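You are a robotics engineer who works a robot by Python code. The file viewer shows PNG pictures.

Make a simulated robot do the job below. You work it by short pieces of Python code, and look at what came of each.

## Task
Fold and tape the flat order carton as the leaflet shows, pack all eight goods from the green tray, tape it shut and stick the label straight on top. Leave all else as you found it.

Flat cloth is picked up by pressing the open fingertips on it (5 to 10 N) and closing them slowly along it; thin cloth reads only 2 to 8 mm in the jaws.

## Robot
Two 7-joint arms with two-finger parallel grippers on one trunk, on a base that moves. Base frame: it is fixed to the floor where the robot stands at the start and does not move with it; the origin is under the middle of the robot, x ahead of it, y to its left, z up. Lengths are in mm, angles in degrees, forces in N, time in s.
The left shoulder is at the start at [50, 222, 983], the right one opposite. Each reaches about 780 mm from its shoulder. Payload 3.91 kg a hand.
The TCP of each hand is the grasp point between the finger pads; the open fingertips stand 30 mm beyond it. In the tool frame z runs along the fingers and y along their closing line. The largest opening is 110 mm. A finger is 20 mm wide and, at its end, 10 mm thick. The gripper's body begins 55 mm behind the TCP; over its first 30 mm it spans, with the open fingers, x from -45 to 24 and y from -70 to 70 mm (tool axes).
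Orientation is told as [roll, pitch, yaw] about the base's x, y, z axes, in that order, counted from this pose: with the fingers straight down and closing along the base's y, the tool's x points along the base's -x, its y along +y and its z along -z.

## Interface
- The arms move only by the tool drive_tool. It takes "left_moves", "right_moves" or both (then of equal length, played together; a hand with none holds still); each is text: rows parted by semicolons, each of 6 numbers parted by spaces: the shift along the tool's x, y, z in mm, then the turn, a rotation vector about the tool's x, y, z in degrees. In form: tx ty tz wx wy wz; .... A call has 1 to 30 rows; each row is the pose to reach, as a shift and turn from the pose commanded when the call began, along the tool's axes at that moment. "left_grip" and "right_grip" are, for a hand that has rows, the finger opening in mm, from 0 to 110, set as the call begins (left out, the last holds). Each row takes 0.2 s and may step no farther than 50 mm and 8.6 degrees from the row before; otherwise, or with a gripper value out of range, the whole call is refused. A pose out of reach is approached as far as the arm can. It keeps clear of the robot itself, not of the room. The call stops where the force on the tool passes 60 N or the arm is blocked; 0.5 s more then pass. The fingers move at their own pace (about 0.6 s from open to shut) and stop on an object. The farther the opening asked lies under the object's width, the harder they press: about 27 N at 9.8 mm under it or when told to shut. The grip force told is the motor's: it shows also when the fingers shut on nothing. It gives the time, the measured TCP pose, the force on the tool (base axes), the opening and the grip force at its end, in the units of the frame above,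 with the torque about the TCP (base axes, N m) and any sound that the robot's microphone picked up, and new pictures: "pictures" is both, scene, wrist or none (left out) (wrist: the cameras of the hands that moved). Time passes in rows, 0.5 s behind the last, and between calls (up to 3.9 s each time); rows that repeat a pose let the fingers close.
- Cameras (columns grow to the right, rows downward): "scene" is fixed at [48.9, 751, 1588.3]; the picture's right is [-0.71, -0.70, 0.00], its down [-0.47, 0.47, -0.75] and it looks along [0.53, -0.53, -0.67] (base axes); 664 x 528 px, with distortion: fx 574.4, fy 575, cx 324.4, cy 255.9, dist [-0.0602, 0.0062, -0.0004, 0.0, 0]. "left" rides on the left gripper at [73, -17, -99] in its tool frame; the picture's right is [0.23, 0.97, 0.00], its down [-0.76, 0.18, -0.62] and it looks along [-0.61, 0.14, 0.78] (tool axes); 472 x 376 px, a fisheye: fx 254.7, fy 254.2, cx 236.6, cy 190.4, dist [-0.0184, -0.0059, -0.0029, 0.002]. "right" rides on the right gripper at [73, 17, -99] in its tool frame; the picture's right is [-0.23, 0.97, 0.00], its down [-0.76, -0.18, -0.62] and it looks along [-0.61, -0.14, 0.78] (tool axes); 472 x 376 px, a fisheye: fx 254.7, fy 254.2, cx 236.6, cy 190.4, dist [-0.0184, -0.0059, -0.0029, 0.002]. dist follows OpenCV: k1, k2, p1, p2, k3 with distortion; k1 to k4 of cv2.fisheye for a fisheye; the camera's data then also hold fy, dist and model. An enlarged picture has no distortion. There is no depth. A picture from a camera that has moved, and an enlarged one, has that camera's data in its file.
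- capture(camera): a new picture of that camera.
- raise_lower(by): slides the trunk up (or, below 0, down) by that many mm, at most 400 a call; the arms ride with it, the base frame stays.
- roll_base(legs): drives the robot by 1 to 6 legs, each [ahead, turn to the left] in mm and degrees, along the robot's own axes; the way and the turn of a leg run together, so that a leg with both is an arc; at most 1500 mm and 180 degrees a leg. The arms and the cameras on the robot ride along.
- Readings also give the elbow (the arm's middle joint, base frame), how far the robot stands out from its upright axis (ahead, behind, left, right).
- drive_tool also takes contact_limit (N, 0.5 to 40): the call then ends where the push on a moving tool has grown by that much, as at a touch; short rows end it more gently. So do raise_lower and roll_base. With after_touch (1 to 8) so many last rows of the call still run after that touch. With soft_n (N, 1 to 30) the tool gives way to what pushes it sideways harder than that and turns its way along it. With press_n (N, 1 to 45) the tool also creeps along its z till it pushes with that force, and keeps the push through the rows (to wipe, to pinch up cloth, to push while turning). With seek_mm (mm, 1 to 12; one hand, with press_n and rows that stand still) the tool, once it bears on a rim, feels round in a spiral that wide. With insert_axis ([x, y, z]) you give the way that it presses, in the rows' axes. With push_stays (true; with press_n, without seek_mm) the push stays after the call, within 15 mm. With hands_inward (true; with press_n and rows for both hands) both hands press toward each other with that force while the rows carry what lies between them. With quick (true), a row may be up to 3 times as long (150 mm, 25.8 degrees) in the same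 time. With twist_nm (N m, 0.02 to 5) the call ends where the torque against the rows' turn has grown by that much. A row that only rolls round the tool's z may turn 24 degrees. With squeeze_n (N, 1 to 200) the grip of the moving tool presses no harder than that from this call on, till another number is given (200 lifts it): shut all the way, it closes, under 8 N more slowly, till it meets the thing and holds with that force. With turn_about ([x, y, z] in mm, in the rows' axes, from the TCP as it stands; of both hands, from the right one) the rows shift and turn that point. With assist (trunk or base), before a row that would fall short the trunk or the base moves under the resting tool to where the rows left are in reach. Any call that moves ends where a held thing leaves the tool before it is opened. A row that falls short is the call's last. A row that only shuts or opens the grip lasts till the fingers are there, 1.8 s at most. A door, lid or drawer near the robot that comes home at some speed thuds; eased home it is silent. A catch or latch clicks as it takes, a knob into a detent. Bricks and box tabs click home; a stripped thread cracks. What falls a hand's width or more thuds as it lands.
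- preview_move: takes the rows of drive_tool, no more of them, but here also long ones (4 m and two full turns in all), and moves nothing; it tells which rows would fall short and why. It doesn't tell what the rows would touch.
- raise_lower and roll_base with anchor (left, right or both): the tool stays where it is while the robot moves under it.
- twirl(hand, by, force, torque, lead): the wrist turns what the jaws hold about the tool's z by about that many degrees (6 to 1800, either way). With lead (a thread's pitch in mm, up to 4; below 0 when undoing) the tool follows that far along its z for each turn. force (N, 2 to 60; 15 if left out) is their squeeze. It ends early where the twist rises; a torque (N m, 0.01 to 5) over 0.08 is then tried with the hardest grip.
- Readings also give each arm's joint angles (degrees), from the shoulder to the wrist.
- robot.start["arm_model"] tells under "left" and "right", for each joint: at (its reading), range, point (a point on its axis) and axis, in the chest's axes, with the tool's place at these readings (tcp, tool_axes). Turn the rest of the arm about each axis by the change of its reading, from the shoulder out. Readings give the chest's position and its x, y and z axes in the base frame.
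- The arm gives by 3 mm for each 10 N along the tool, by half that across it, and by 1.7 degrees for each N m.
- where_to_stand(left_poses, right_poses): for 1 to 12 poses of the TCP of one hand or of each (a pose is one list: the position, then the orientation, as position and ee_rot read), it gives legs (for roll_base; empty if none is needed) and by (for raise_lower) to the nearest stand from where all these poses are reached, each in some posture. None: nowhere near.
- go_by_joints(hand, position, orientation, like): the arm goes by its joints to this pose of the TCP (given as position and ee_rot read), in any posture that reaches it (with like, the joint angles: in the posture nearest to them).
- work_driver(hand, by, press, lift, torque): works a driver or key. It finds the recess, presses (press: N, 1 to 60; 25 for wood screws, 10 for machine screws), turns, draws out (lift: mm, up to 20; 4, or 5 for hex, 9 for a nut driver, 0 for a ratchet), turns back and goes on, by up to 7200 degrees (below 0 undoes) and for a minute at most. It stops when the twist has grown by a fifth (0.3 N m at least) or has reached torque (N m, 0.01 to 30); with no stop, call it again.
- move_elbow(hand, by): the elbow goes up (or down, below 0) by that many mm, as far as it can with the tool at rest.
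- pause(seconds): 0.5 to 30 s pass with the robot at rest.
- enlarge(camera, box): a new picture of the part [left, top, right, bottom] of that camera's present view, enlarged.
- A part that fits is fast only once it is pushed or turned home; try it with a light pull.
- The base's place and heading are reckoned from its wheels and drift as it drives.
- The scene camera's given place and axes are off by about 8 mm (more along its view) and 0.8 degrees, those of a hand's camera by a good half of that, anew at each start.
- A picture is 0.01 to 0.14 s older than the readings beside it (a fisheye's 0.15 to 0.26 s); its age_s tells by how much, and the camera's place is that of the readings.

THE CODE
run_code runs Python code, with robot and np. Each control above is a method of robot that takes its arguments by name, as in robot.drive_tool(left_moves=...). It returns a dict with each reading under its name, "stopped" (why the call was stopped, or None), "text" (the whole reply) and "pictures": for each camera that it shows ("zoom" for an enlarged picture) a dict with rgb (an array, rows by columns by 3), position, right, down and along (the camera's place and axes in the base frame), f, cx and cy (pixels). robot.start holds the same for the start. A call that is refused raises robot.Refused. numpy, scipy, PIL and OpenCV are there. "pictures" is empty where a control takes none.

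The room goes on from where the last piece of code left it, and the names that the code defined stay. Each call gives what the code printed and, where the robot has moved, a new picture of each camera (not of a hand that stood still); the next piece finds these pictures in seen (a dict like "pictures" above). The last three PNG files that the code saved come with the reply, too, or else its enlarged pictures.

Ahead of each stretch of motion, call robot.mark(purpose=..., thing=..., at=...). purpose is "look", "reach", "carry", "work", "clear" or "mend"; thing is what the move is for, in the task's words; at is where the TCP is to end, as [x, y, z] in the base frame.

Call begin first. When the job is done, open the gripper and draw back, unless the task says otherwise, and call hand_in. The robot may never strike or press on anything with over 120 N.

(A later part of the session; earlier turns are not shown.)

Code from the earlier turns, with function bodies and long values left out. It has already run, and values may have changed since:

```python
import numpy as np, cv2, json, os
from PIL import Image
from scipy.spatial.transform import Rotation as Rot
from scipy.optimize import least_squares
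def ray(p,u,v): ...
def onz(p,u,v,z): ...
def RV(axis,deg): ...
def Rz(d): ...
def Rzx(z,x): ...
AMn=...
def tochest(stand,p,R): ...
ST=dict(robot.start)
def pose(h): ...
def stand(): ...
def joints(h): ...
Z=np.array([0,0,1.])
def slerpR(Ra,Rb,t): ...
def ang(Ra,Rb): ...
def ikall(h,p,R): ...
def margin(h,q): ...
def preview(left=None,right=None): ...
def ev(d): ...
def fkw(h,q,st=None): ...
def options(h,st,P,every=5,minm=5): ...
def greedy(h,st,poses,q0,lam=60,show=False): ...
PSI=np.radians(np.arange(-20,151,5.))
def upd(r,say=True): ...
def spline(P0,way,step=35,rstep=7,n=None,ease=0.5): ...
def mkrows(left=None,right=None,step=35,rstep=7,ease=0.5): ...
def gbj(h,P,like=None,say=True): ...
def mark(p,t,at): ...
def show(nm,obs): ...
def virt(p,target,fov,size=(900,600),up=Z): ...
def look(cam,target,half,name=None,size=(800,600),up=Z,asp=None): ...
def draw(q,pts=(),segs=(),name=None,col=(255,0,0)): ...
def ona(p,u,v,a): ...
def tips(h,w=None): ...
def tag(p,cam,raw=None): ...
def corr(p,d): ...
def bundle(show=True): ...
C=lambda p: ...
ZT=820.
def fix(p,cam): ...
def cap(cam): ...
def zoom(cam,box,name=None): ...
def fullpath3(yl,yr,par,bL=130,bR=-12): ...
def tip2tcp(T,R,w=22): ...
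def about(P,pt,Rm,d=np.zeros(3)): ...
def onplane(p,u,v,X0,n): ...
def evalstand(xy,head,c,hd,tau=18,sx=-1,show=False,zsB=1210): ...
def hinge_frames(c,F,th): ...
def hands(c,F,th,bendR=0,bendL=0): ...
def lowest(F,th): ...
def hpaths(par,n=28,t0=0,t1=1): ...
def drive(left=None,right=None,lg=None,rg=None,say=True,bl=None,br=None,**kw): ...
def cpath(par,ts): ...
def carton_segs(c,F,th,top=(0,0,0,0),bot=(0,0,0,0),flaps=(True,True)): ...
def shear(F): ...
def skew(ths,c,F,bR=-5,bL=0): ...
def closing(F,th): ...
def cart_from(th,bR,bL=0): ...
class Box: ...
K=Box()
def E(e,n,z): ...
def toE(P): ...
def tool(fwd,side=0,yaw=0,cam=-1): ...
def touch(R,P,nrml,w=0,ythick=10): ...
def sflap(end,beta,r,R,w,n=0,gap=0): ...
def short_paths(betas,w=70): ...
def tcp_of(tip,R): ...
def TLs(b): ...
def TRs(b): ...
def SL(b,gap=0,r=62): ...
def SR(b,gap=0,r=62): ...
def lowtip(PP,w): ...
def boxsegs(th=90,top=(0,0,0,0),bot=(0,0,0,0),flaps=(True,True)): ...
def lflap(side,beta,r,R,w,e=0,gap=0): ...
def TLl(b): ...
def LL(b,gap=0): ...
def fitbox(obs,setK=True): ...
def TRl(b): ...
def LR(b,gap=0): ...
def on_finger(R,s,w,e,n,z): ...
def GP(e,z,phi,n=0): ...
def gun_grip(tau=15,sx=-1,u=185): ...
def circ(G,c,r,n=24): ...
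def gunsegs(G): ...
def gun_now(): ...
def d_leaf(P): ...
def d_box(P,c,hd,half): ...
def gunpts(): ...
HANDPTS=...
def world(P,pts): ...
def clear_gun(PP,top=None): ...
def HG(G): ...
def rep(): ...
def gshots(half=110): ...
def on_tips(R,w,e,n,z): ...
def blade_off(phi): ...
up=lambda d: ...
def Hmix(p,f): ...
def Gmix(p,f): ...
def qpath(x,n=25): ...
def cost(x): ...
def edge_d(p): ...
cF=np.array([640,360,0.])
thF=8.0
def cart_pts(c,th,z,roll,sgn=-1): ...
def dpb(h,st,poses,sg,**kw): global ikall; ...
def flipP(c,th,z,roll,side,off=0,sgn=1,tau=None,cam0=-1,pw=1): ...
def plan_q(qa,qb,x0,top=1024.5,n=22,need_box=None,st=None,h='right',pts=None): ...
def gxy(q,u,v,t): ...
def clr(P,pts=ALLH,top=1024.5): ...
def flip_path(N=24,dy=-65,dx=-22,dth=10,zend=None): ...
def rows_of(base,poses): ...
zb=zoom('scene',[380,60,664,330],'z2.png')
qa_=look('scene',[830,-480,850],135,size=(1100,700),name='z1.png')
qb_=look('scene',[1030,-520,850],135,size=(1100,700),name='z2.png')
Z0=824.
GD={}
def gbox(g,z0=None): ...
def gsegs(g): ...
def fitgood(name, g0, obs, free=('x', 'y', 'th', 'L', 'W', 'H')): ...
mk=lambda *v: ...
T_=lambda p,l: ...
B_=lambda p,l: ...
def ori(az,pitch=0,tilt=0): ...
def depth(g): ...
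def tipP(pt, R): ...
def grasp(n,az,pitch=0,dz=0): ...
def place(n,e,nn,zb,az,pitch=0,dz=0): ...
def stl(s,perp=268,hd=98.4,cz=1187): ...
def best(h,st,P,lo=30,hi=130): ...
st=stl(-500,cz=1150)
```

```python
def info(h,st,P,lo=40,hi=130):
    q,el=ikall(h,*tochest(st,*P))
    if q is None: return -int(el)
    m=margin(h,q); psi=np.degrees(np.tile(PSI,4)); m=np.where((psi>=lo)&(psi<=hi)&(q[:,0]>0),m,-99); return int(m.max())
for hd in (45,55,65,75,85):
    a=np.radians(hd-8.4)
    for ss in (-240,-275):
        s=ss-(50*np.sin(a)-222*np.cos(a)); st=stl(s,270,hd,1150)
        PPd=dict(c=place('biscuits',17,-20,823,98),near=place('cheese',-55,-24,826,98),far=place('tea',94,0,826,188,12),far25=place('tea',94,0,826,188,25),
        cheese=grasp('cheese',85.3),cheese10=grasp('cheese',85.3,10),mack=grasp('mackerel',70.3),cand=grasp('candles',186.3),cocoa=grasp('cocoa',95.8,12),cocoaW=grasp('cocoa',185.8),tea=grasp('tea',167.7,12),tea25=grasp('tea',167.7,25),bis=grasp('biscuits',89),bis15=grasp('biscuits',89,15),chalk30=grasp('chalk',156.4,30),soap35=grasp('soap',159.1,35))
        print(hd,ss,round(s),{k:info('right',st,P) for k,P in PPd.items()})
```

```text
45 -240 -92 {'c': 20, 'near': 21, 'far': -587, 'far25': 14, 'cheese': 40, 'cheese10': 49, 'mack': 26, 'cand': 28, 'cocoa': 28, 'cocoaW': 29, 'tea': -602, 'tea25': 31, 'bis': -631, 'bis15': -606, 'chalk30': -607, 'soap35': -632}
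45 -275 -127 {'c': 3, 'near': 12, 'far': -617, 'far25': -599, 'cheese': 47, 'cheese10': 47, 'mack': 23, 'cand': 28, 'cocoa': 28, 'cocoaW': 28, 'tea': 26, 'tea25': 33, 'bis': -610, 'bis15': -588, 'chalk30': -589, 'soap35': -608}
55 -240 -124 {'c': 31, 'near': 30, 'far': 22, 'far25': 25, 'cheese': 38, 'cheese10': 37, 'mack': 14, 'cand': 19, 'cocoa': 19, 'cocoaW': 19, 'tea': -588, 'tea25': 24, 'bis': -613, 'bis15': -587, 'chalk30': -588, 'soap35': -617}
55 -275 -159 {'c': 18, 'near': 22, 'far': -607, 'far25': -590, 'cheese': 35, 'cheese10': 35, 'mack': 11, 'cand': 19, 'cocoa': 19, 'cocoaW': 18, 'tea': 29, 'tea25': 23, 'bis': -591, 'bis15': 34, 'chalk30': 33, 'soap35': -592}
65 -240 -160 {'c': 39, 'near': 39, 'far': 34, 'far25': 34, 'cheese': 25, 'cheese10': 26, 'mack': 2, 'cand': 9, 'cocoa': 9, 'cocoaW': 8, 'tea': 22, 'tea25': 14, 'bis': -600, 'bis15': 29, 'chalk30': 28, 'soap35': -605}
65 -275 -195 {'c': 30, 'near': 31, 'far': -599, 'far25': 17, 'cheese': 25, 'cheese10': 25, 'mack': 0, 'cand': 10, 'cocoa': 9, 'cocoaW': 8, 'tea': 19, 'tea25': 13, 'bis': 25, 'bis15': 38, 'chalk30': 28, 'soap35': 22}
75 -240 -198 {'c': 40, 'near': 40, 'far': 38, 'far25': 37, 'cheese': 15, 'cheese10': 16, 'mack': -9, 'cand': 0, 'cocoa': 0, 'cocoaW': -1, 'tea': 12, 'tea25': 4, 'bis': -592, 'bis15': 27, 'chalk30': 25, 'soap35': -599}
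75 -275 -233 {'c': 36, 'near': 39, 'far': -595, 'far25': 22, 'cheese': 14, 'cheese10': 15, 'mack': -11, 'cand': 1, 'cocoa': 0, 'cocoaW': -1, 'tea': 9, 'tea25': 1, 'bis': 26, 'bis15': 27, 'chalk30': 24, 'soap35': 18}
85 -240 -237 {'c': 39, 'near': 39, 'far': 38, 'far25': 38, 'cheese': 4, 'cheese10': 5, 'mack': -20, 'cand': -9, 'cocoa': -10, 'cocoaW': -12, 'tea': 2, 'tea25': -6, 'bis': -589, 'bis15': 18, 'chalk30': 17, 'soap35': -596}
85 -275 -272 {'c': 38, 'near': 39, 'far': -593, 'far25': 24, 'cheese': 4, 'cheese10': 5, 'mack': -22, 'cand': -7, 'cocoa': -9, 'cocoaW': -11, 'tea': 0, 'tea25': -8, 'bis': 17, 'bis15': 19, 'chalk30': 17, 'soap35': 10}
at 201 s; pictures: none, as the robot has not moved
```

```python
p0=fix(robot.start['pictures']['scene'],'scene')
im=p0.copy()
segs=[]
for z in (820,):
    segs.append((575*ev(8.4)-870*ev(98.4)+Z*z,575*ev(8.4)+700*ev(98.4)+Z*z))
segs.append((575*ev(8.4)-860*ev(98.4),575*ev(8.4)-860*ev(98.4)+Z*820))
segs.append((575*ev(8.4)-870*ev(98.4),575*ev(8.4)+700*ev(98.4)))
a=draw(p0,segs=segs); b=draw(cap('scene'),segs=segs)
Image.fromarray(a).resize((1328,1056),Image.BICUBIC).save('z1.png')
Image.fromarray(b).resize((1328,1056),Image.BICUBIC).save('z2.png')
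```

```text
at 201 s; pictures: z1.png, z2.png
```

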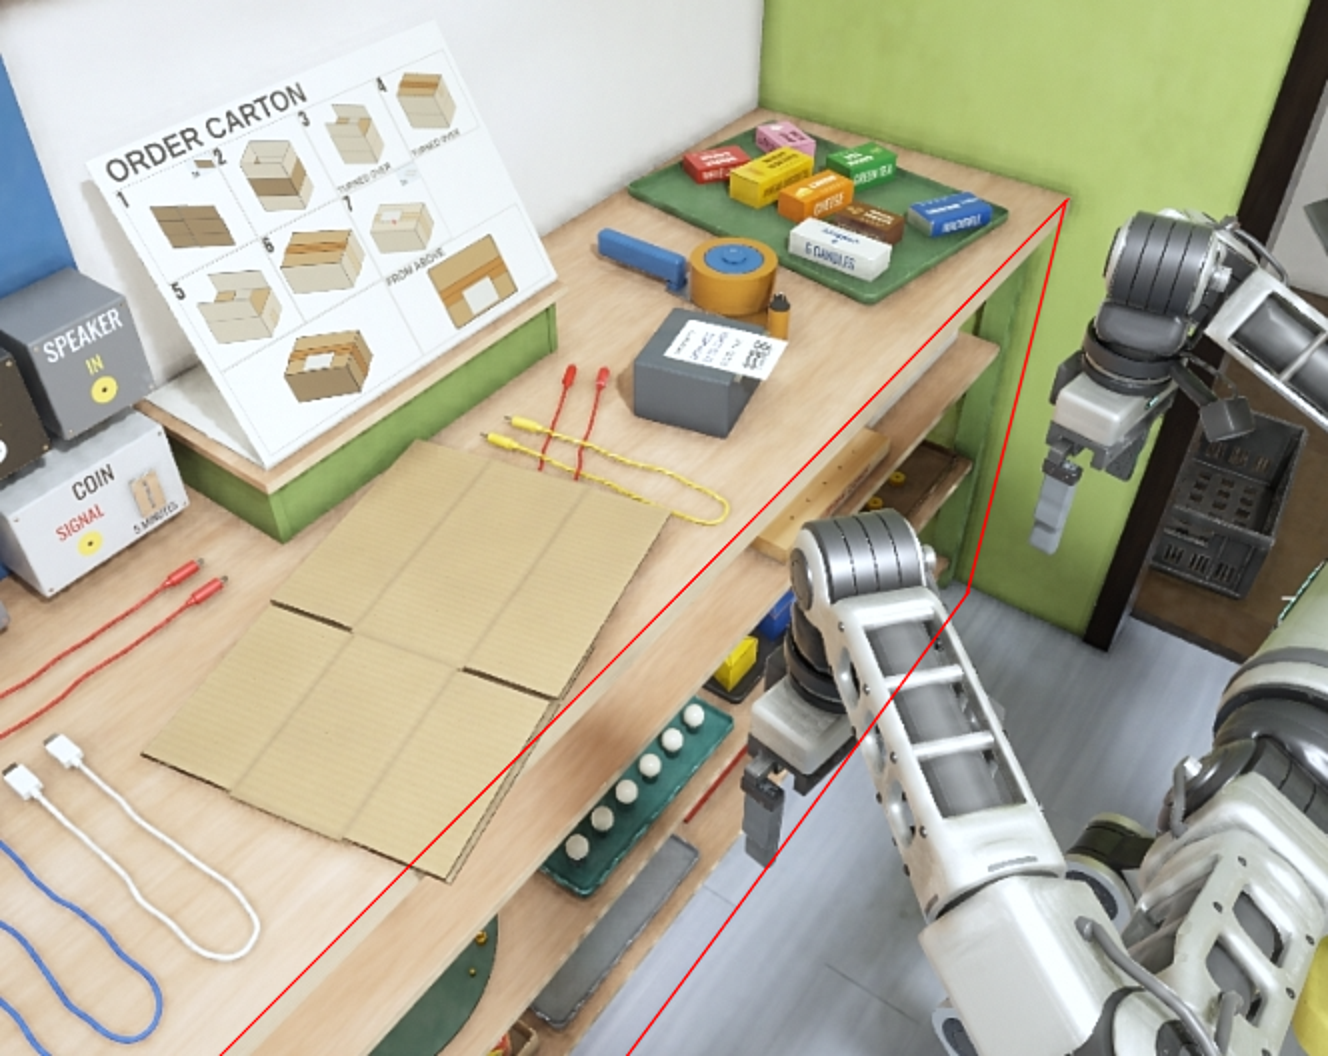

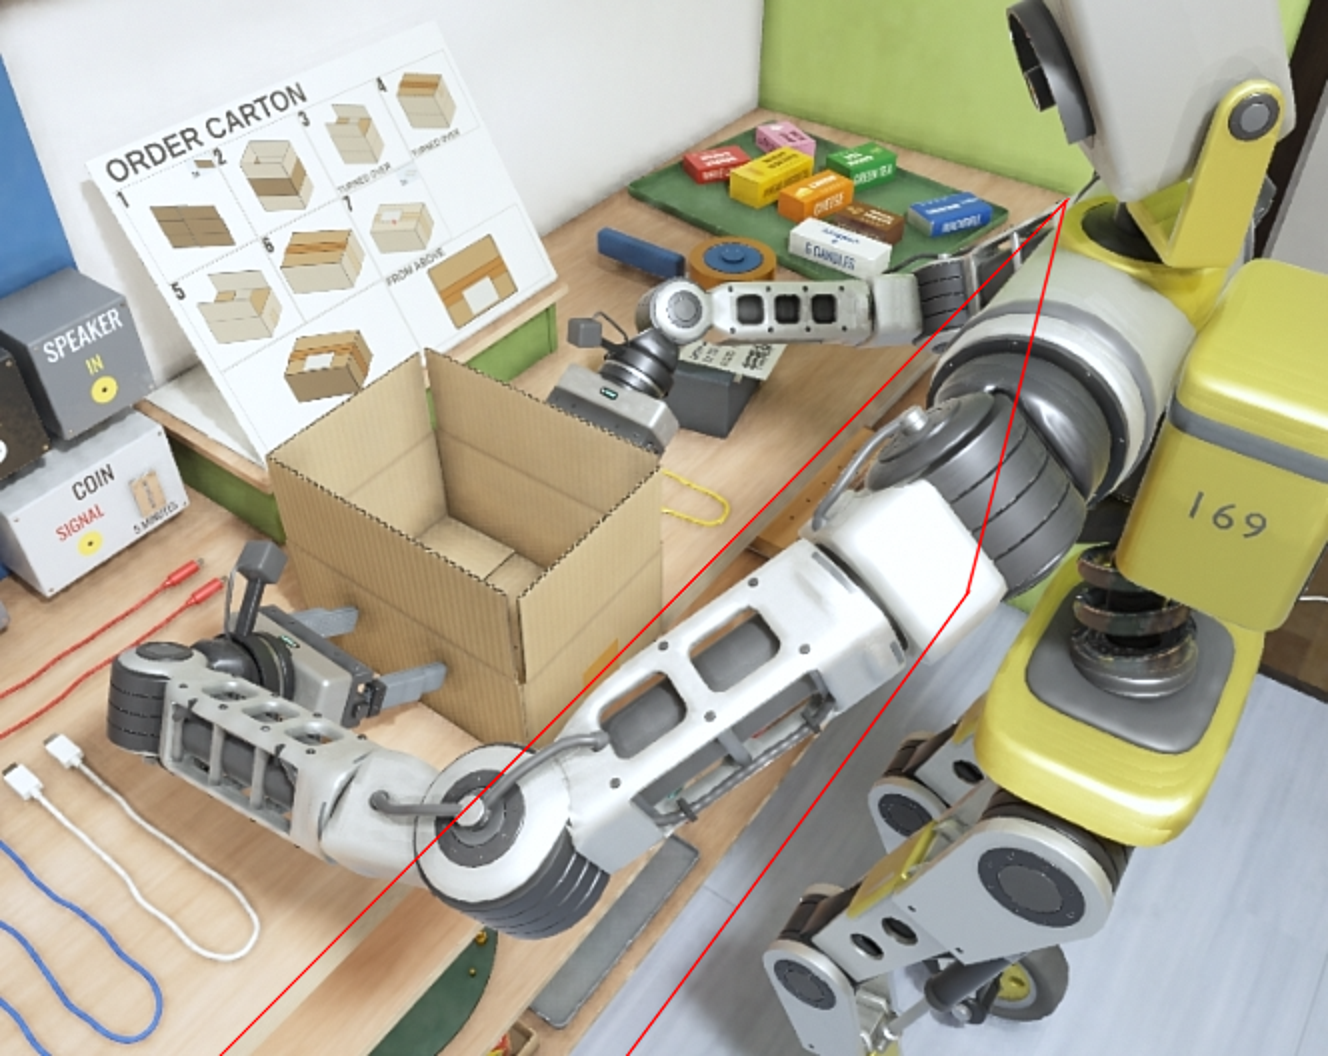

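```python
def depth(g): return min(20,g['H']-7)
# name: pick az, pitch, grip offset along the camera direction, place (e,n of the thing's middle), zb, place az
PLAN=dict(
 cheese=dict(az=85.3,p=0,off=0,e=-55,n=-22,zb=826,az2=98),
 tea=dict(az=167.7,p=20,off=0,e=94,n=-10,zb=826,az2=188),
 chalk=dict(az=156.4,p=30,off=8,e=94,n=-10,zb=865.5,az2=188),
 biscuits=dict(az=269,p=-7,off=-18,e=16,n=2,zb=823,az2=98),
 mackerel=dict(az=70.3,p=0,off=-8,e=16,n=-14,zb=862,az2=98),
 candles=dict(az=6.3,p=0,off=-8,e=-55,n=-16,zb=861,az2=98),
 cocoa=dict(az=5.8,p=0,off=0,e=4,n=-20,zb=886.5,az2=98),
 soap=dict(az=159.1,p=35,off=22,e=83,n=-10,zb=888.5,az2=188))
def PK(n,dz=0):
    g=GD[n]; k=PLAN[n]; az=g['th']+90*round((k['az']-g['th'])/90)
    return tipP(np.array([g['x'],g['y'],g.get('z0',Z0)+g['H']-depth(g)+dz])+k['off']*ev(az),ori(az,k['p']))
def PL(n,dz=0,de=0,dn=0):
    g=GD[n]; k=PLAN[n]; az=K.hd+90*round((k['az2']-K.hd)/90)
    return tipP(E(k['e']+de,k['n']+dn,k['zb']+g['H']-depth(g)+dz)+k['off']*ev(az),ori(az,k['p']))
def wd(st,P): 
    m=AMn['right']; p,R=tochest(st,*P); return np.linalg.norm(p-190*R[:,2]-m['pt'][1])
def stM(hd,ss,perp=281,cz=1140):
    a=np.radians(hd-8.4); return stl(ss-(50*np.sin(a)-222*np.cos(a)),perp,hd,cz)
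for hd,ss,cz in [(60,-258,1140),(60,-258,1100),(56,-252,1120),(64,-262,1120)]:
    st=stM(hd,ss,cz=cz); print(np.round(st,1))
    for n in PLAN:
        hv=PL(n,1045-PLAN[n]['zb'],-10*np.sign(PLAN[n]['e']))
        print('  %9s'%n,[int(wd(st,P)) for P in (PK(n),PK(n,70),hv,PL(n))],[info('right',st,P) for P in (PK(n),PK(n,70),hv,PL(n))])
```

```text
[ 301.3 -116.5   60.  1140. ]
     cheese [515, 509, 540, 525] [28, 21, 25, 30]
        tea [538, 531, 567, 561] [19, 15, 23, 28]
      chalk [552, 542, 547, 544] [36, 37, 24, 28]
   biscuits [564, 558, 539, 529] [37, 38, 31, 37]
   mackerel [484, 476, 555, 545] [4, 0, 24, 32]
    candles [366, 356, 538, 519] [10, 0, 26, 31]
      cocoa [426, 418, 554, 540] [11, 3, 24, 32]
       soap [567, 557, 535, 531] [27, 29, 22, 26]
[ 301.3 -116.5   60.  1100. ]
     cheese [510, 509, 552, 521] [24, 18, 19, 31]
        tea [533, 531, 578, 557] [17, 13, 19, 29]
      chalk [545, 540, 557, 541] [40, 34, 22, 28]
   biscuits [559, 559, 551, 525] [40, 35, 27, 38]
   mackerel [479, 477, 566, 543] [1, -3, 18, 32]
    candles [359, 357, 549, 517] [4, 0, 20, 31]
      cocoa [420, 419, 565, 540] [6, 0, 18, 31]
       soap [560, 555, 544, 528] [29, 27, 19, 26]
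[ 298.3  -96.7   56.  1120. ]
     cheese [522, 518, 543, 519] [30, 24, 22, 28]
        tea [544, 540, 570, 556] [23, 19, 20, 26]
      chalk [558, 550, 548, 539] [41, 41, 22, 26]
   biscuits [571, 568, 542, 524] [32, 34, 28, 35]
   mackerel [489, 485, 557, 541] [8, 3, 22, 30]
    candles [371, 366, 540, 514] [11, 2, 23, 29]
      cocoa [432, 427, 556, 537] [13, 5, 21, 29]
       soap [573, 565, 536, 525] [30, 34, 21, 24]
[ 304.  -134.9   64.  1120. ]
     cheese [505, 501, 548, 525] [21, 15, 22, 33]
        tea [528, 524, 574, 560] [14, 10, 22, 31]
      chalk [541, 533, 553, 544] [37, 30, 24, 31]
   biscuits [554, 551, 546, 528] [38, 32, 28, 40]
   mackerel [475, 470, 561, 545] [-2, -6, 22, 35]
    candles [354, 349, 545, 520] [4, -5, 23, 33]
      cocoa [416, 411, 561, 541] [4, -2, 21, 34]
       soap [556, 548, 542, 532] [24, 23, 21, 28]
at 201 s; pictures: none, as the robot has not moved
```

```python
for hd,ss,perp,cz in [(54,-256,283,1165),(52,-258,283,1150),(54,-256,283,1187)]:
    st=stM(hd,ss,perp,cz=cz); print(np.round(st,1))
    for n in PLAN:
        hv=PL(n,1045-PLAN[n]['zb'],-10*np.sign(PLAN[n]['e']))
        print('  %9s'%n,[int(wd(st,P)) for P in (PK(n),PK(n,70),hv,PL(n))],[info('right',st,P,20,150) for P in (PK(n),PK(n,70),hv,PL(n))])
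st=stM(54,-256,283,1165)
for n in ('mackerel','candles'): print(n); options('right',st,PK(n,70),every=3,minm=0)
```

```text
[ 299.9  -93.6   54.  1165. ]
     cheese [527, 518, 535, 530] [39, 29, 24, 25]
        tea [549, 539, 564, 567] [24, 29, 21, 21]
      chalk [567, 554, 544, 550] [30, 44, 22, 22]
   biscuits [576, 568, 535, 536] [27, 34, 29, 31]
   mackerel [495, 484, 551, 550] [16, 14, 24, 26]
    candles [380, 366, 533, 523] [21, 9, 24, 26]
      cocoa [439, 427, 550, 544] [24, 14, 23, 27]
       soap [581, 567, 532, 535] [21, 34, 20, 22]
[ 299.2  -89.    52.  1150. ]
     cheese [526, 519, 542, 531] [37, 30, 21, 23]
        tea [547, 539, 570, 568] [27, 28, 17, 19]
      chalk [565, 554, 550, 550] [36, 43, 19, 20]
   biscuits [576, 570, 542, 537] [27, 33, 27, 29]
   mackerel [492, 483, 558, 552] [19, 14, 21, 24]
    candles [378, 367, 539, 524] [19, 9, 21, 24]
      cocoa [437, 428, 556, 546] [23, 13, 20, 24]
       soap [579, 567, 537, 536] [24, 35, 18, 20]
[ 299.9  -93.6   54.  1187. ]
     cheese [532, 520, 531, 535] [42, 32, 24, 24]
        tea [554, 541, 560, 572] [23, 26, 22, 19]
      chalk [572, 557, 541, 554] [31, 42, 23, 21]
   biscuits [581, 570, 531, 540] [21, 33, 30, 30]
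   mackerel [501, 486, 547, 553] [15, 16, 25, 26]
    candles [387, 369, 529, 526] [25, 13, 25, 25]
      cocoa [445, 430, 546, 546] [27, 17, 24, 26]
       soap [587, 571, 529, 538] [-587, 32, 21, 21]
mackerel
 psi 25 [ 130.  146.  -75.   77. -135.  114. -101.] margin 1 elbow [ 546. -440. 1017.]
 psi 100 [  77.  146. -106.   77.  -73.   70.  -90.] margin 1 elbow [ 521. -478. 1214.]
 psi 115 [  66.  143. -112.   77.  -59.   61.  -95.] margin 4 elbow [ 543. -467. 1251.]
 psi 130 [  55.  139. -117.   77.  -44.   54. -101.] margin 8 elbow [ 572. -452. 1279.]
 psi 145 [  44.  135. -122.   77.  -26.   48. -111.] margin 12 elbow [ 605. -433. 1299.]
 psi 25 [ 130.  146.  -75.   77.   45. -114.   79.] margin 1 elbow [ 546. -440. 1017.]
 psi 100 [  77.  146. -106.   77.  107.  -70.   90.] margin 1 elbow [ 521. -478. 1214.]
 psi 115 [  66.  143. -112.   77.  121.  -61.   85.] margin 4 elbow [ 543. -467. 1251.]
 psi 130 [  55.  139. -117.   77.  136.  -54.   79.] margin 8 elbow [ 572. -452. 1279.]
 psi 145 [  44.  135. -122.   77.  154.  -48.   69.] margin 10 elbow [ 605. -433. 1299.]
 psi 25 [ -50.   34.  105.   77. -135.  114. -101.] margin 1 elbow [ 546. -440. 1017.]
 psi 40 [ -61.   32.   99.   77. -121.  106.  -95.] margin 5 elbow [ 523. -458. 1050.]
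 psi 25 [ -50.   34.  105.   77.   45. -114.   79.] margin 1 elbow [ 546. -440. 1017.]
 psi 40 [ -61.   32.   99.   77.   59. -106.   85.] margin 5 elbow [ 523. -458. 1050.]
candles
 psi 40 [ 127.  146.  -98.  110. -115.  113.    9.] margin 1 elbow [ 549. -441. 1020.]
 psi 55 [ 113.  144.  -98.  110. -105.  102.   14.] margin 3 elbow [ 539. -466. 1074.]
 psi 70 [ 98. 143. -98. 110. -97.  89.  16.] margin 4 elbow [ 538. -479. 1132.]
 psi 85 [ 82. 141. -97. 110. -89.  77.  17.] margin 6 elbow [ 546. -479. 1191.]
 psi 100 [ 67. 140. -96. 110. -80.  64.  15.] margin 7 elbow [ 562. -466. 1247.]
 psi 115 [ 51. 138. -94. 110. -69.  52.  12.] margin 9 elbow [ 585. -441. 1296.]
 psi 130 [ 34. 138. -92. 110. -56.  41.   4.] margin 9 elbow [ 613. -405. 1335.]
 psi 145 [ 18. 138. -90. 110. -36.  32. -11.] margin 9 elbow [ 646. -362. 1361.]
 psi 40 [ 127.  146.  -98.  110.   65. -113. -171.] margin 1 elbow [ 549. -441. 1020.]
 psi 55 [ 113.  144.  -98.  110.   75. -102. -166.] margin 3 elbow [ 539. -466. 1074.]
 psi 70 [  98.  143.  -98.  110.   83.  -89. -164.] margin 4 elbow [ 538. -479. 1132.]
 psi 85 [  82.  141.  -97.  110.   91.  -77. -163.] margin 6 elbow [ 546. -479. 1191.]
 psi 100 [  67.  140.  -96.  110.  100.  -64. -165.] margin 7 elbow [ 562. -466. 1247.]
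 psi 115 [  51.  138.  -94.  110.  111.  -52. -168.] margin 4 elbow [ 585. -441. 1296.]
 psi 145 [ 18. 138. -90. 110. 144. -32. 169.] margin 3 elbow [ 646. -362. 1361.]
 psi 40 [ -53.   34.   82.  110. -115.  113.    9.] margin 2 elbow [ 549. -441. 1020.]
 psi 40 [ -53.   34.   82.  110.   65. -113. -171.] margin 1 elbow [ 549. -441. 1020.]
at 201 s; pictures: none, as the robot has not moved
```

```python
st=stM(55,-258,283,1160); print(st)
def optb(st,P,sg=-1,psis=(20,40,60,80,100,120)):
    q,el=ikall('right',*tochest(st,*P))
    if q is None: print('   out',el); return
    m=margin('right',q); psi=np.round(np.degrees(np.tile(PSI,4)))
    for k in range(len(q)):
        if psi[k] in psis and q[k,5]*sg>0 and q[k,0]>0 and q[k,1]>-30: print('   psi',psi[k],np.round(q[k]),'m',round(m[k]),np.round(Rz(st[2])@el[k]+[st[0],st[1],st[3]]))
for nm,P in [('place near 98',PL('cheese')),('place centre 98',PL('mackerel')),('hover centre 98',PL('mackerel',180)),('far 188',PL('tea'))]: print(nm); optb(st,P)
for n in PLAN: print(n); optb(st,PK(n),psis=(60,100))
```

```text
(np.float64(300.6779579868473), np.float64(-98.93267623501643), 55, 1160)
place near 98
   psi 20.0 [ 230.  195.  152.   58.   13. -108.  170.] m -60 [574.  51. 990.]
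   psi 20.0 [  50.  -15.  -28.   58.   13. -108.  170.] m 2 [574.  51. 990.]
   psi 40.0 [  56.   -7.  -44.   58.   33. -104.  179.] m -7 [ 614.   48. 1006.]
   psi 60.0 [  63.   -1.  -61.   58.   52.  -98. -173.] m -1 [ 647.   49. 1035.]
   psi 80.0 [  72.    2.  -79.   58.   70.  -89. -168.] m 4 [ 668.   53. 1073.]
   psi 100.0 [  82.    2.  -97.   58.   87.  -79. -166.] m 6 [ 674.   60. 1115.]
   psi 120.0 [  91.   -0. -115.   58.  105.  -70. -167.] m 5 [ 666.   70. 1157.]
place centre 98
   psi 20.0 [  59.  -11.  -23.   48.   15. -106.  163.] m 9 [ 607.   63. 1026.]
   psi 40.0 [  63.   -4.  -41.   48.   35. -103.  170.] m 2 [ 639.   57. 1041.]
   psi 60.0 [ 70.   1. -59.  48.  54. -97. 176.] m -4 [ 664.   53. 1065.]
   psi 80.0 [ 77.   4. -78.  48.  73. -90. 180.] m -8 [ 680.   53. 1097.]
   psi 100.0 [  85.    4.  -97.   48.   91.  -81. -179.] m -7 [ 684.   56. 1132.]
   psi 120.0 [  93.    2. -115.   48.  110.  -73.  180.] m -8 [ 677.   63. 1166.]
hover centre 98
   psi 20.0 [  80.  -14.  -16.   45.   16. -123.  163.] m -8 [ 613.   93. 1127.]
   psi 40.0 [  83.   -7.  -34.   45.   39. -120.  171.] m -5 [ 640.   83. 1140.]
   psi 60.0 [  88.   -2.  -52.   45.   60. -114.  176.] m -4 [ 661.   72. 1162.]
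   psi 80.0 [  95.    2.  -71.   45.   79. -107.  179.] m -7 [ 673.   63. 1190.]
   psi 100.0 [102.   3. -90.  45.  98. -99. 179.] m -7 [ 675.   56. 1222.]
   psi 120.0 [ 109.    2. -109.   45.  116.  -92.  177.] m -5 [ 666.   52. 1252.]
far 188
   psi 20.0 [ 61. -13. -23.  37.  -5. -91.  70.] m 10 [ 601.   71. 1036.]
   psi 40.0 [ 64.  -7. -42.  37.  14. -90.  76.] m 16 [ 624.   66. 1047.]
   psi 60.0 [ 69.  -4. -60.  37.  33. -88.  82.] m 19 [ 643.   65. 1064.]
   psi 80.0 [ 75.  -1. -79.  37.  52. -83.  87.] m 22 [ 655.   66. 1087.]
   psi 100.0 [ 81.  -1. -98.  37.  70. -78.  90.] m 22 [ 659.   70. 1113.]
   psi 120.0 [  87.   -3. -117.   37.   89.  -71.   91.] m 20 [ 654.   76. 1137.]
cheese
   psi 60.0 [ 120.  124. -110.   61.   73.  -87.   90.] m 23 [ 648. -438. 1079.]
   psi 100.0 [  83.  117. -112.   61.  108.  -67.   90.] m 30 [ 668. -439. 1167.]
tea
   psi 60.0 [ 114.  131. -102.   51.   77.  -66.  -11.] m 16 [ 613. -455. 1082.]
   psi 100.0 [  89.  125. -118.   51.  115.  -49.  -13.] m 22 [ 629. -460. 1154.]
chalk
   psi 60.0 [ 148.  111. -139.   41.   62.  -54.   22.] m 8 [ 723. -377. 1074.]
   psi 100.0 [ 116.  100. -145.   41.   97.  -40.   26.] m 2 [ 738. -377. 1128.]
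biscuits
   psi 60.0 [ 151.  105. -140.   33.   67.  -83.  -98.] m 7 [ 739. -367. 1096.]
   psi 100.0 [ 112.   96. -140.   33.  106.  -72.  -98.] m 7 [ 748. -366. 1139.]
mackerel
   psi 60.0 [111. 151. -97.  74.  71. -88.  89.] m -4 [ 509. -469. 1067.]
   psi 100.0 [  85.  145. -116.   74.  103.  -64.   90.] m 2 [ 532. -483. 1173.]
candles
   psi 60.0 [ 114.  147. -109.  108.   70.  -91. -167.] m 0 [ 534. -465. 1058.]
   psi 100.0 [  75.  136. -109.  108.   92.  -59. -162.] m 10 [ 580. -472. 1205.]
cocoa
   psi 60.0 [ 113.  145. -104.   92.   71.  -90.  178.] m -6 [ 541. -466. 1065.]
   psi 100.0 [  78.  136. -111.   92.   99.  -61. -179.] m -7 [ 576. -475. 1194.]
soap
   psi 60.0 [ 133.  115. -121.   29.   77.  -45.   -6.] m 26 [ 696. -404. 1077.]
   psi 100.0 [ 114.  108. -142.   29.  118.  -35.   -8.] m 5 [ 706. -406. 1112.]
at 201 s; pictures: none, as the robot has not moved
```

```python
PLAN=dict(
 biscuits=dict(az=269,p=0,off=-12,e=17,n=15,zb=823,az2=278),
 soap=dict(az=159.1,p=0,off=0,e=-54,n=27,zb=826,az2=278),
 tea=dict(az=167.7,p=12,off=0,e=93,n=0,zb=826,az2=188),
 chalk=dict(az=246.4,p=0,off=0,e=17,n=26,zb=862,az2=278),
 mackerel=dict(az=250.3,p=0,off=-4,e=-55,n=22,zb=856,az2=278),
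 cocoa=dict(az=95.8,p=12,off=0,e=93,n=0,zb=865.5,az2=188),
 candles=dict(az=186.3,p=0,off=-6,e=-55,n=19,zb=880.5,az2=278),
 cheese=dict(az=265.3,p=0,off=-4,e=17,n=20,zb=885.5,az2=278))
def infob(st,P,lo=50,hi=125):
    q,el=ikall('right',*tochest(st,*P))
    if q is None: return 'OUT%d'%el
    m=margin('right',q); psi=np.degrees(np.tile(PSI,4)); m=np.where((psi>=lo)&(psi<=hi)&(q[:,0]>0)&(q[:,5]<0),m,-99); k=m.argmax()
    return '%d(D%d q7 %d)'%(m[k],wd(st,P),q[k,6])
def arc(st,d,t):
    ch=d if t==0 else d*np.sin(np.radians(t)/2)/(np.radians(t)/2); p=np.array([st[0],st[1],0])+ch*ev(st[2]+t/2); return (p[0],p[1],st[2]+t,st[3])
hov=lambda n: PL(n,1048-PLAN[n]['zb'],-8*np.sign(PLAN[n]['e']))
for cz in (1187,):
  C=stl(-300,277,116,cz); print('C',np.round(C))
  for n in ('biscuits','soap','tea','chalk'): print(' place',n,infob(C,hov(n)),infob(C,PL(n)))
  for d,t in [(0,-58),(0,-66),(-120,-40),(-150,-40),(-160,-46)]:
    T=arc(C,d,t); print('T',d,t,np.round(T),'perp',round(np.array([T[0],T[1],0])@ev(8.4)),{n:(infob(T,PK(n)),infob(T,PK(n,70))) for n in ('biscuits','soap','tea','chalk')})
  for hd,ss in [(50,-222),(46,-222),(54,-228)]:
    M2=stM(hd,ss,280,cz); print('M2',np.round(M2))
    for n in ('mackerel','cocoa','candles','cheese'): print('  ',n,infob(M2,PK(n)),infob(M2,PK(n,70)),infob(M2,hov(n)),infob(M2,PL(n)))
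```

```text
C [ 318. -256.  116. 1187.]
 place biscuits 19(D533 q7 4) 44(D541 q7 2)
 place soap 19(D511 q7 14) 45(D517 q7 15)
 place tea 16(D522 q7 91) 44(D531 q7 94)
 place chalk 20(D530 q7 5) 42(D535 q7 3)
T 0 -58 [ 318. -256.   58. 1187.] perp 277 {'biscuits': ('46(D517 q7 -74)', '40(D505 q7 -70)'), 'soap': ('OUT623', 'OUT612'), 'tea': ('23(D464 q7 19)', '16(D450 q7 16)'), 'chalk': ('OUT611', 'OUT599')}
T 0 -66 [ 318. -256.   50. 1187.] perp 277 {'biscuits': ('5(D522 q7 -70)', '46(D510 q7 -70)'), 'soap': ('OUT622', 'OUT611'), 'tea': ('32(D459 q7 26)', '24(D445 q7 26)'), 'chalk': ('OUT617', 'OUT605')}
T -120 -40 [ 330. -373.   76. 1187.] perp 272 {'biscuits': ('30(D483 q7 -66)', '23(D470 q7 -67)'), 'soap': ('19(D582 q7 8)', '32(D570 q7 14)'), 'tea': ('5(D420 q7 37)', '-1(D404 q7 31)'), 'chalk': ('12(D577 q7 -62)', '36(D565 q7 -57)')}
T -150 -40 [ 333. -402.   76. 1187.] perp 271 {'biscuits': ('32(D476 q7 -60)', '25(D462 q7 -62)'), 'soap': ('29(D569 q7 19)', '33(D557 q7 19)'), 'tea': ('6(D403 q7 46)', '0(D387 q7 39)'), 'chalk': ('10(D571 q7 -56)', '41(D558 q7 -53)')}
T -160 -46 [ 326. -412.   70. 1187.] perp 262 {'biscuits': ('40(D481 q7 -55)', '34(D468 q7 -51)'), 'soap': ('20(D568 q7 22)', '41(D555 q7 24)'), 'tea': ('16(D397 q7 54)', '8(D381 q7 46)'), 'chalk': ('26(D577 q7 -55)', '37(D564 q7 -50)')}
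M2 [ 290.  -47.   50. 1187.]
   mackerel 18(D528 q7 -100) 15(D515 q7 -100) 18(D547 q7 7) 17(D547 q7 7)
   cocoa 25(D446 q7 100) 17(D431 q7 95) 24(D557 q7 83) 24(D561 q7 84)
   candles 26(D427 q7 5) 18(D411 q7 2) 18(D546 q7 7) 19(D541 q7 9)
   cheese 24(D562 q7 -102) 39(D550 q7 -100) 18(D566 q7 -4) 18(D565 q7 -4)
M2 [ 288.  -35.   46. 1187.]
   mackerel 21(D532 q7 -97) 20(D519 q7 -100) 14(D550 q7 5) 14(D550 q7 5)
   cocoa 30(D453 q7 99) 22(D437 q7 95) 20(D562 q7 81) 19(D565 q7 82)
   candles 30(D434 q7 5) 22(D418 q7 4) 14(D550 q7 5) 15(D544 q7 7)
   cheese 11(D568 q7 -107) 42(D557 q7 -100) 13(D570 q7 -7) 14(D569 q7 -7)
M2 [ 293.  -66.   54. 1187.]
   mackerel 14(D519 q7 -100) 9(D505 q7 -99) 20(D549 q7 6) 19(D550 q7 8)
   cocoa 20(D436 q7 102) 13(D420 q7 97) 25(D558 q7 83) 26(D562 q7 85)
   candles 21(D417 q7 7) 13(D401 q7 4) 20(D549 q7 6) 21(D544 q7 9)
   cheese 28(D551 q7 -97) 33(D539 q7 -99) 20(D568 q7 -4) 21(D567 q7 -4)
at 201 s; pictures: none, as the robot has not moved
```

```python
def rel(a,l,z,st=None):
    st=st or stand(); return np.array([st[0],st[1],0])+a*ev(st[2])+l*ev(st[2]+90)+z*Z
def fingers(w): return np.array([[x,s*(w/2+t),z] for x in(-10,10) for s in(-1,1) for t,z in((0,30),(10,30),(0,0),(15,0),(18,-40))])
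def d_cart(P,w,top=1026): 
    X=P[0]+np.r_[HANDPTS,fingers(w)]@P[1].T; return d_box(X,E(0,0,(top+ZT)/2),K.hd,np.array([134,94,(top-ZT)/2])).min()
L0=pose('left'); R0=pose('right'); nL=ev(K.hd+90)
print(toE(L0[0]),toE(R0[0]))
Lt=(rel(300,340,1130),ori(40)); options('left',stand(),Lt,every=4,minm=10)
Rt=(rel(230,-520,1120),ori(221)); optb(stand(),Rt)
```

```text
[ -1.52 125.73 907.6 ] [   2.03 -123.48  906.5 ]
 psi 80 [ -8. 102.  31. 125. -67. 101.  71.] margin 14 elbow [ 221.  598. 1255.]
 psi 100 [  8. 118.   6. 125. -59.  85.  63.] margin 19 elbow [ 199.  565. 1332.]
 psi 120 [  9. 136.  -4. 125. -48.  71.  52.] margin 11 elbow [ 196.  512. 1401.]
 psi 80 [  -8.  102.   31.  125.  113. -102. -109.] margin 13 elbow [ 221.  598. 1255.]
 psi 100 [   8.  118.    6.  125.  121.  -85. -117.] margin 19 elbow [ 199.  565. 1332.]
 psi 120 [   9.  136.   -4.  125.  132.  -71. -128.] margin 11 elbow [ 196.  512. 1401.]
   psi 20.0 [ 179.  115. -127.  110.   75. -145.  -32.] m -30 [ 380. -400. 1077.]
   psi 40.0 [ 138.  108. -100.  110.   89. -128.  -28.] m -13 [ 326. -422. 1131.]
   psi 60.0 [  88.  110.  -64.  110.   99. -112.  -29.] m 3 [ 286. -425. 1200.]
   psi 80.0 [ 56. 120. -47. 110. 109. -96. -34.] m 19 [ 265. -409. 1274.]
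   psi 100.0 [ 37. 131. -43. 110. 121. -81. -41.] m 16 [ 265. -376. 1346.]
   psi 120.0 [ 21. 143. -45. 110. 135. -68. -51.] m 4 [ 286. -329. 1407.]
   psi 100.0 [217.  49. 137. 110. 121. -81. -41.] m -47 [ 265. -376. 1346.]
   psi 120.0 [201.  37. 135. 110. 135. -68. -51.] m -31 [ 286. -329. 1407.]
at 201 s; pictures: none, as the robot has not moved
```

```python
Lb=(L0[0]+nL*16+Z*4,L0[1]); Lb2=(L0[0]+nL*42+Z*35-ev(K.hd)*30,L0[1])
Lt=(rel(360,370,1020),ori(25,-35)); options('left',stand(),Lt,every=4,minm=10)
qa=greedy('left',stand(),[Lb,Lb2],joints('left'))[2][-1]
qb=greedy('left',stand(),[Lt],[30,80,-20,110,110,-70,-100])[2][0]; print(qa,qb)
mid=[fkw('left',qa+(qb-qa)*t)[:2] for t in (0.25,0.5,0.75)]
Rb=(R0[0]-nL*16+Z*4,R0[1]); Rt=(rel(250,-540,1090),ori(221))
wr=[Rb,(R0[0]-nL*60+Z*70,slerpR(R0[1],Rt[1],0.1)),(np.array([660,-10,1070.]),slerpR(R0[1],Rt[1],0.42)),(np.array([640,-220,1090.]),slerpR(R0[1],Rt[1],0.75)),Rt]
a,b=mkrows([Lb,Lb2]+mid+[Lt],wr,step=42,rstep=8,ease=0.6); print(len(a))
print([round(d_cart(P,90)) for P in a]); print([round(d_cart(P,90)) for P in b]); print([round(clr(P,np.r_[HANDPTS,fingers(90)])[1]) for P in b])
print(np.round([P[0] for P in a[::3]]))
if len(a)<=30: print(preview(a,b)['text'][:300])
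```

```text
[ 39.32  65.4  -43.22  66.82 130.02 -91.91  79.09] [  31.44  103.32  -40.09  140.12   57.57  -60.19 -109.9 ]
Traceback (most recent call last):
  File "code151", line 8, in <module>
    a,b=mkrows([Lb,Lb2]+mid+[Lt],wr,step=42,rstep=8,ease=0.6); print(len(a))
        ~~~~~~^^^^^^^^^^^^^^^^^^^^^^^^^^^^^^^^^^^^^^^^^^^^^^^
  File "code22", line 40, in mkrows
    a=spline(pose('left'),left,step,rstep,ease=ease) if left else None
             ~~~~^^^^^^^^
  File "code10", line 47, in pose
    def pose(h): return np.array(ST[h+'_position'],float),rpy2R(ST[h+'_ee_rot'])
                                                          ~~~~~^^^^^^^^^^^^^^^^^
  File "code10", line 7, in rpy2R
    def rpy2R(r): return Rot.from_euler('xyz',r,degrees=True).as_matrix()@R0
                         ~~~~~~~~~~~~~~~~~~~~~~~~~~~~~~~~~~~~~~~~~~~~~~~~^~~
ValueError: setting an array element with a sequence. The requested array has an inhomogeneous shape after 2 dimensions. The detected shape was (2, 3) + inhomogeneous part.
at 201 s; pictures: none, as the robot has not moved
```

```python
RREF=np.diag([-1.,1,-1])
def rpy2R(r): return Rot.from_euler('xyz',r,degrees=True).as_matrix()@RREF
def R2rpy(R): return Rot.from_matrix(R@RREF.T).as_euler('xyz',degrees=True)
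Rp0=R0; R0=RREF.copy(); print(np.allclose(pose('right')[1],Rp0[1]))
Lt=(rel(400,420,1010),ori(45,-20)); options('left',stand(),Lt,every=4,minm=10)
qb=greedy('left',stand(),[Lt],[30,80,-30,110,100,-80,-110])[2][0]; print(qa,qb)
mid=[fkw('left',qa+(qb-qa)*t)[:2] for t in (0.25,0.5,0.75)]
a,b=mkrows([Lb,Lb2]+mid+[Lt],wr,step=42,rstep=8,ease=0.4); print(len(a))
print([round(d_cart(P,90)) for P in a]); print([round(d_cart(P,90)) for P in b]); print([round(clr(P,np.r_[HANDPTS,fingers(90)])[1]) for P in b])
print(np.round([P[0] for P in a[::3]]))
if len(a)<=30: print(preview(a,b)['text'][:300])
```

```text
True
 psi 100 [ -19.  106.   10.  118. -100.   67.   72.] margin 26 elbow [ 241.  597. 1263.]
 psi 120 [-17. 123.  -3. 118. -92.  50.  74.] margin 24 elbow [ 266.  566. 1337.]
 psi 100 [ -19.  106.   10.  118.   80.  -67. -108.] margin 26 elbow [ 241.  597. 1263.]
 psi 120 [ -17.  123.   -3.  118.   88.  -50. -106.] margin 24 elbow [ 266.  566. 1337.]
 psi 60 [  18.   71.   -7.  118. -119.  100.   60.] margin 15 elbow [ 245.  593. 1099.]
 psi 80 [  70.   86.  -69.  118. -109.   84.   68.] margin 26 elbow [ 234.  606. 1180.]
 psi 60 [  18.   71.   -7.  118.   61. -100. -120.] margin 15 elbow [ 245.  593. 1099.]
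 psi 80 [  70.   86.  -69.  118.   71.  -84. -112.] margin 26 elbow [ 234.  606. 1180.]
[ 39.32  65.4  -43.22  66.82 130.02 -91.91  79.09] [  37.03   82.82  -33.44  117.66   68.36  -87.92 -114.  ]
42
[19, 34, 43, 44, 43, 42, 39, 36, 32, 28, 24, 22, 20, 20, 20, 21, 22, 24, 26, 28, 32, 35, 36, 36, 38, 40, 44, 49, 55, 61, 68, 67, 61, 56, 51, 47, 43, 40, 38, 36, 35, 34]
[10, 19, 26, 32, 37, 42, 49, 58, 69, 80, 93, 107, 123, 139, 157, 175, 193, 211, 229, 247, 266, 284, 304, 323, 342, 362, 380, 398, 417, 434, 452, 469, 485, 498, 511, 523, 535, 546, 557, 568, 578, 587]
[79, 77, 78, 85, 97, 108, 112, 112, 111, 111, 113, 119, 127, 125, 121, 121, 124, 129, 133, 137, 141, 145, 149, 154, 161, 169, 179, 182, 187, 192, 199, 208, 218, 229, 241, 253, 265, 278, 290, 302, 313, 324]
[[ 618.  502.  913.]
 [ 582.  522.  943.]
 [ 575.  524.  942.]
 [ 571.  524.  942.]
 [ 567.  525.  942.]
 [ 562.  528.  943.]
 [ 558.  534.  946.]
 [ 555.  539.  951.]
 [ 553.  545.  957.]
 [ 552.  551.  965.]
 [ 552.  555.  974.]
 [ 552.  559.  984.]
 [ 553.  561.  994.]
 [ 554.  563. 1004.]]
at 201 s; pictures: none, as the robot has not moved
```

```python
Lt=(rel(400,420,1010),ori(15,-25)); print(ang(L0[1],Lt[1]))
wl=[Lb,(L0[0]+nL*50+Z*35-ev(K.hd)*20,slerpR(L0[1],Lt[1],0.15)),(L0[0]+nL*85+Z*75-ev(K.hd)*45,slerpR(L0[1],Lt[1],0.55)),Lt]
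a,b=mkrows(wl,wr,step=42,rstep=8,ease=0.4); print(len(a))
print([round(d_cart(P,90)) for P in a]); print([round(d_cart(P,90)) for P in b])
if len(a)<=30: print(preview(a,b)['text'][:300])
print(greedy('left',stand(),a,joints('left'))[2][[0,5,10,15,-1]].round())
```

```text
100.95095592212822
21
[17, 27, 33, 37, 40, 44, 47, 50, 52, 54, 55, 55, 55, 56, 57, 59, 59, 56, 52, 48, 45]
[19, 32, 42, 58, 80, 107, 139, 175, 211, 247, 284, 323, 362, 398, 434, 469, 498, 523, 546, 568, 587]
every row is in reach
[[  42.   57.  -43.   60.  124.  -91.   79.]
 [  35.   78.  -45.   80.  134.  -71.   97.]
 [  -3.  103.  -23.   99.  146.  -42.  116.]
 [ -10.  127.  -26.  114.  150.  -17.  145.]
 [  19.   28.   26.  119.   31. -122.  176.]]
at 201 s; pictures: scene
```

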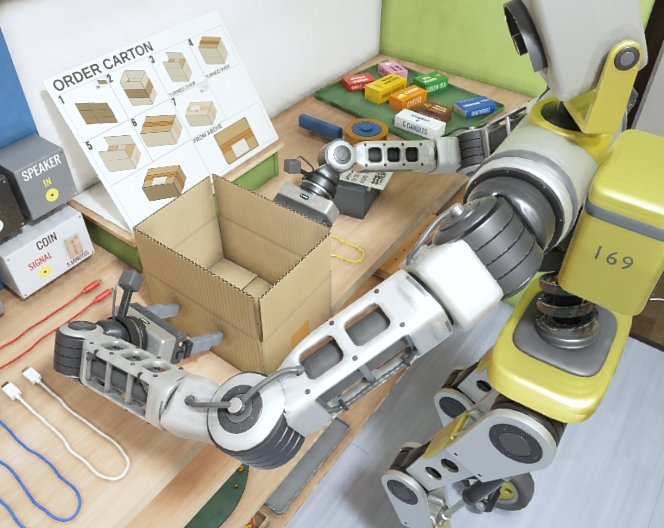

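```python
Lt=(rel(400,400,1020),ori(215,25)); print(ang(L0[1],Lt[1]))
wl=[Lb,(L0[0]+nL*48+Z*40-ev(K.hd)*20,slerpR(L0[1],Lt[1],0.2)),(L0[0]+nL*70+Z*85-ev(K.hd)*45,slerpR(L0[1],Lt[1],0.65)),Lt]
a,b=mkrows(wl,wr,step=42,rstep=8,ease=0.4); print(len(a))
print([round(d_cart(P,90)) for P in a])
r=preview(a,b); print(r['text'][:300])
print(greedy('left',stand(),a,joints('left'))[2][[0,5,10,15,-1]].round())
if 'every row' in r['text'] and min(d_cart(P,90) for P in a[1:])>18:
    mark('clear','carton',Rt[0]); r=drive(a,b,rg=80)
```

```text
100.50251773460525
21
[17, 26, 33, 37, 40, 43, 45, 47, 49, 51, 52, 53, 53, 53, 52, 50, 48, 45, 42, 40, 38]
every row is in reach
[[ 42.  57. -43.  60. 124. -91.  79.]
 [ 43.  65. -40.  74. 112. -94.  74.]
 [ 40.  72. -32.  93.  95. -93.  68.]
 [ 28.  75. -18. 111.  77. -93.  63.]
 [ 14.  75.  -5. 124.  61. -92.  57.]]
t 205.8 stopped: None | base [234.4, 81.1, 10.0] chest z 1189.7
  l [560.0, 539.4, 1015.1] [-0.5, -24.9, 35.1] F [0.5, -0.4, 0.2] T [0.02, 0.02, 0.03] w 90.1 g 0.0 q [47, 86, -45, 124, 67, -81, 63]
  r [571.6, -402.3, 1094.4] [-0.5, 0.4, 41.2] F [0.7, 0.7, 0.7] T [-0.01, -0.01, -0.01] w 80.1 g 0.0 q [73, 112, -61, 108, 99, -101, -32]
  > left joints allow a turn about the tool's z of: [230.0, -110.0]
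  > right joints allow a turn about the tool's z of: [200.0, -140.0]
at 206 s; pictures: scene, right, left
```

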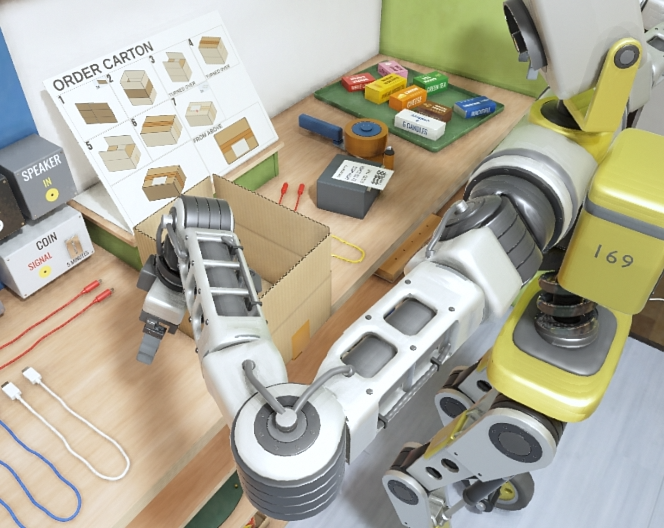

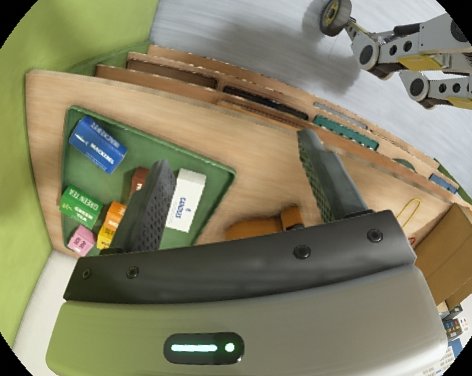

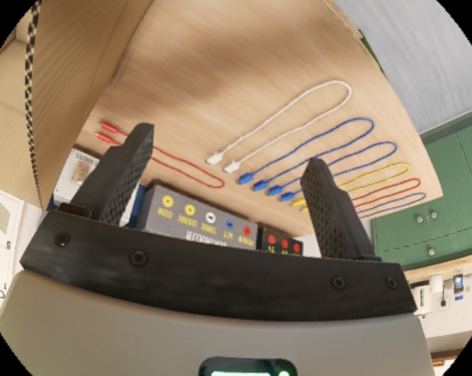

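```python
qe=look('right',575*ev(8.4)-480*ev(98.4)+Z*400,420,up=-ev(8.4),size=(1000,750))
segs=[(575*ev(8.4)-870*ev(98.4)+Z*z,575*ev(8.4)+300*ev(98.4)+Z*z) for z in (820,)]
draw(qe,segs=segs,name='z1.png'); print(qe['position']@ev(8.4),qe['position'])
# planes of the shelves' front edges as the scene camera saw them at the start
for nm,uv in dict(upper=(998/2,346/2),upper2=(330/2,1056/2),low=(585/2,1056/2),low2=(735/2,850/2)).items():
    o,d=ray(p0,*uv); print(nm,[(pp,round(float((o+d*(pp-o@ev(8.4))/(d@ev(8.4)))[2]))) for pp in (575,600,625)])
```

```text
431.4845089516682 [ 500.61 -436.42 1196.66]
upper [(575, 655), (600, 600), (625, 544)]
upper2 [(575, 693), (600, 640), (625, 586)]
low [(575, 152), (600, 67), (625, -18)]
low2 [(575, 184), (600, 100), (625, 17)]
at 206 s; pictures: z1.png
```

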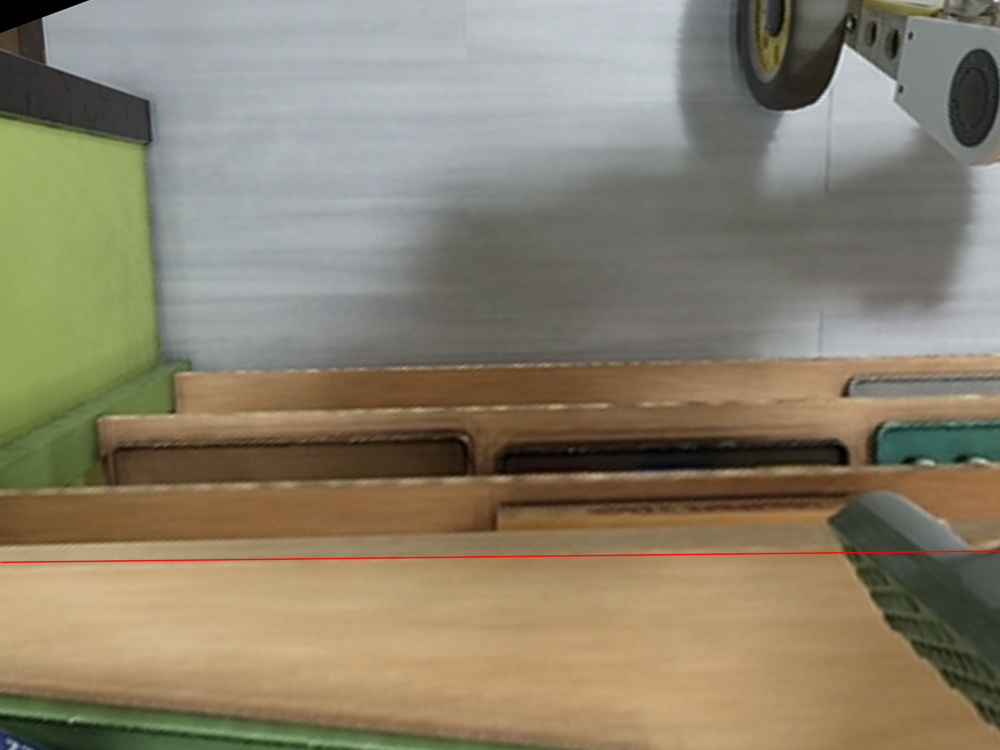

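```python
for nm,uv in dict(low=(830,358),low_=(250,371),upper=(600,475),mid=(600,405)).items():
    o,d=ray(qe,*uv); print(nm,[(pp,round(float((o+d*(pp-o@ev(8.4))/(d@ev(8.4)))[2]))) for pp in (575,590,600,625)])
print('leg foot',[ (round(onz(qe,*uv,0)@ev(8.4)),round(onz(qe,*uv,0)@ev(98.4))) for uv in [(190,361),(160,362),(150,140),(150,100)]])
```

```text
low [(575, 320), (590, 229), (600, 168), (625, 15)]
low_ [(575, 374), (590, 288), (600, 231), (625, 87)]
upper [(575, 702), (590, 651), (600, 616), (625, 530)]
mid [(575, 523), (590, 453), (600, 406), (625, 289)]
leg foot [(627, -854), (628, -891), (359, -886), (313, -883)]
at 206 s; pictures: none, as the robot has not moved
```

```python
def legs_to(p,hd):
    x,y,h=ST['robot x, y, heading']; d=np.array([p[0]-x,p[1]-y]); L=np.linalg.norm(d); a=np.degrees(np.arctan2(d[1],d[0]))
    w=lambda t:(t+180)%360-180
    c=[[[0,w(a-h)],[L,0],[0,w(hd-a)]],[[0,w(a+180-h)],[-L,0],[0,w(hd-a-180)]]]
    return [[round(float(v),1) for v in l] for l in min(c,key=lambda l:abs(l[0][1])+abs(l[2][1]))]
Cs=stl(-300,274,116); lg=legs_to(Cs,58); print(Cs,lg)
mark('reach','wheat biscuits',PK('biscuits')[0])
r=upd(robot.roll_base(legs=lg))
```

```text
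(np.float64(314.88552780058234), np.float64(-256.75495006279573), 116, 1187) [[0.0, 93.4], [-347.3, 0.0], [0.0, -45.4]]
t 214.1 stopped: None | base [309.4, -257.0, 57.7] chest z 1189.8
  l [190.5, 292.4, 1016.0] [-0.4, -24.8, 82.9] F [-0.1, 0.4, 0.2] T [0.01, -0.02, -0.01] w 90.1 g 0.0 q [47, 86, -45, 124, 67, -81, 63]
  r [893.1, -335.6, 1095.2] [-0.5, 0.4, 88.6] F [-0.7, 1.3, 0.8] T [-0.01, 0.03, -0.01] w 80.1 g 0.0 q [73, 112, -61, 108, 100, -101, -32]
at 214 s; pictures: scene, right, left
```

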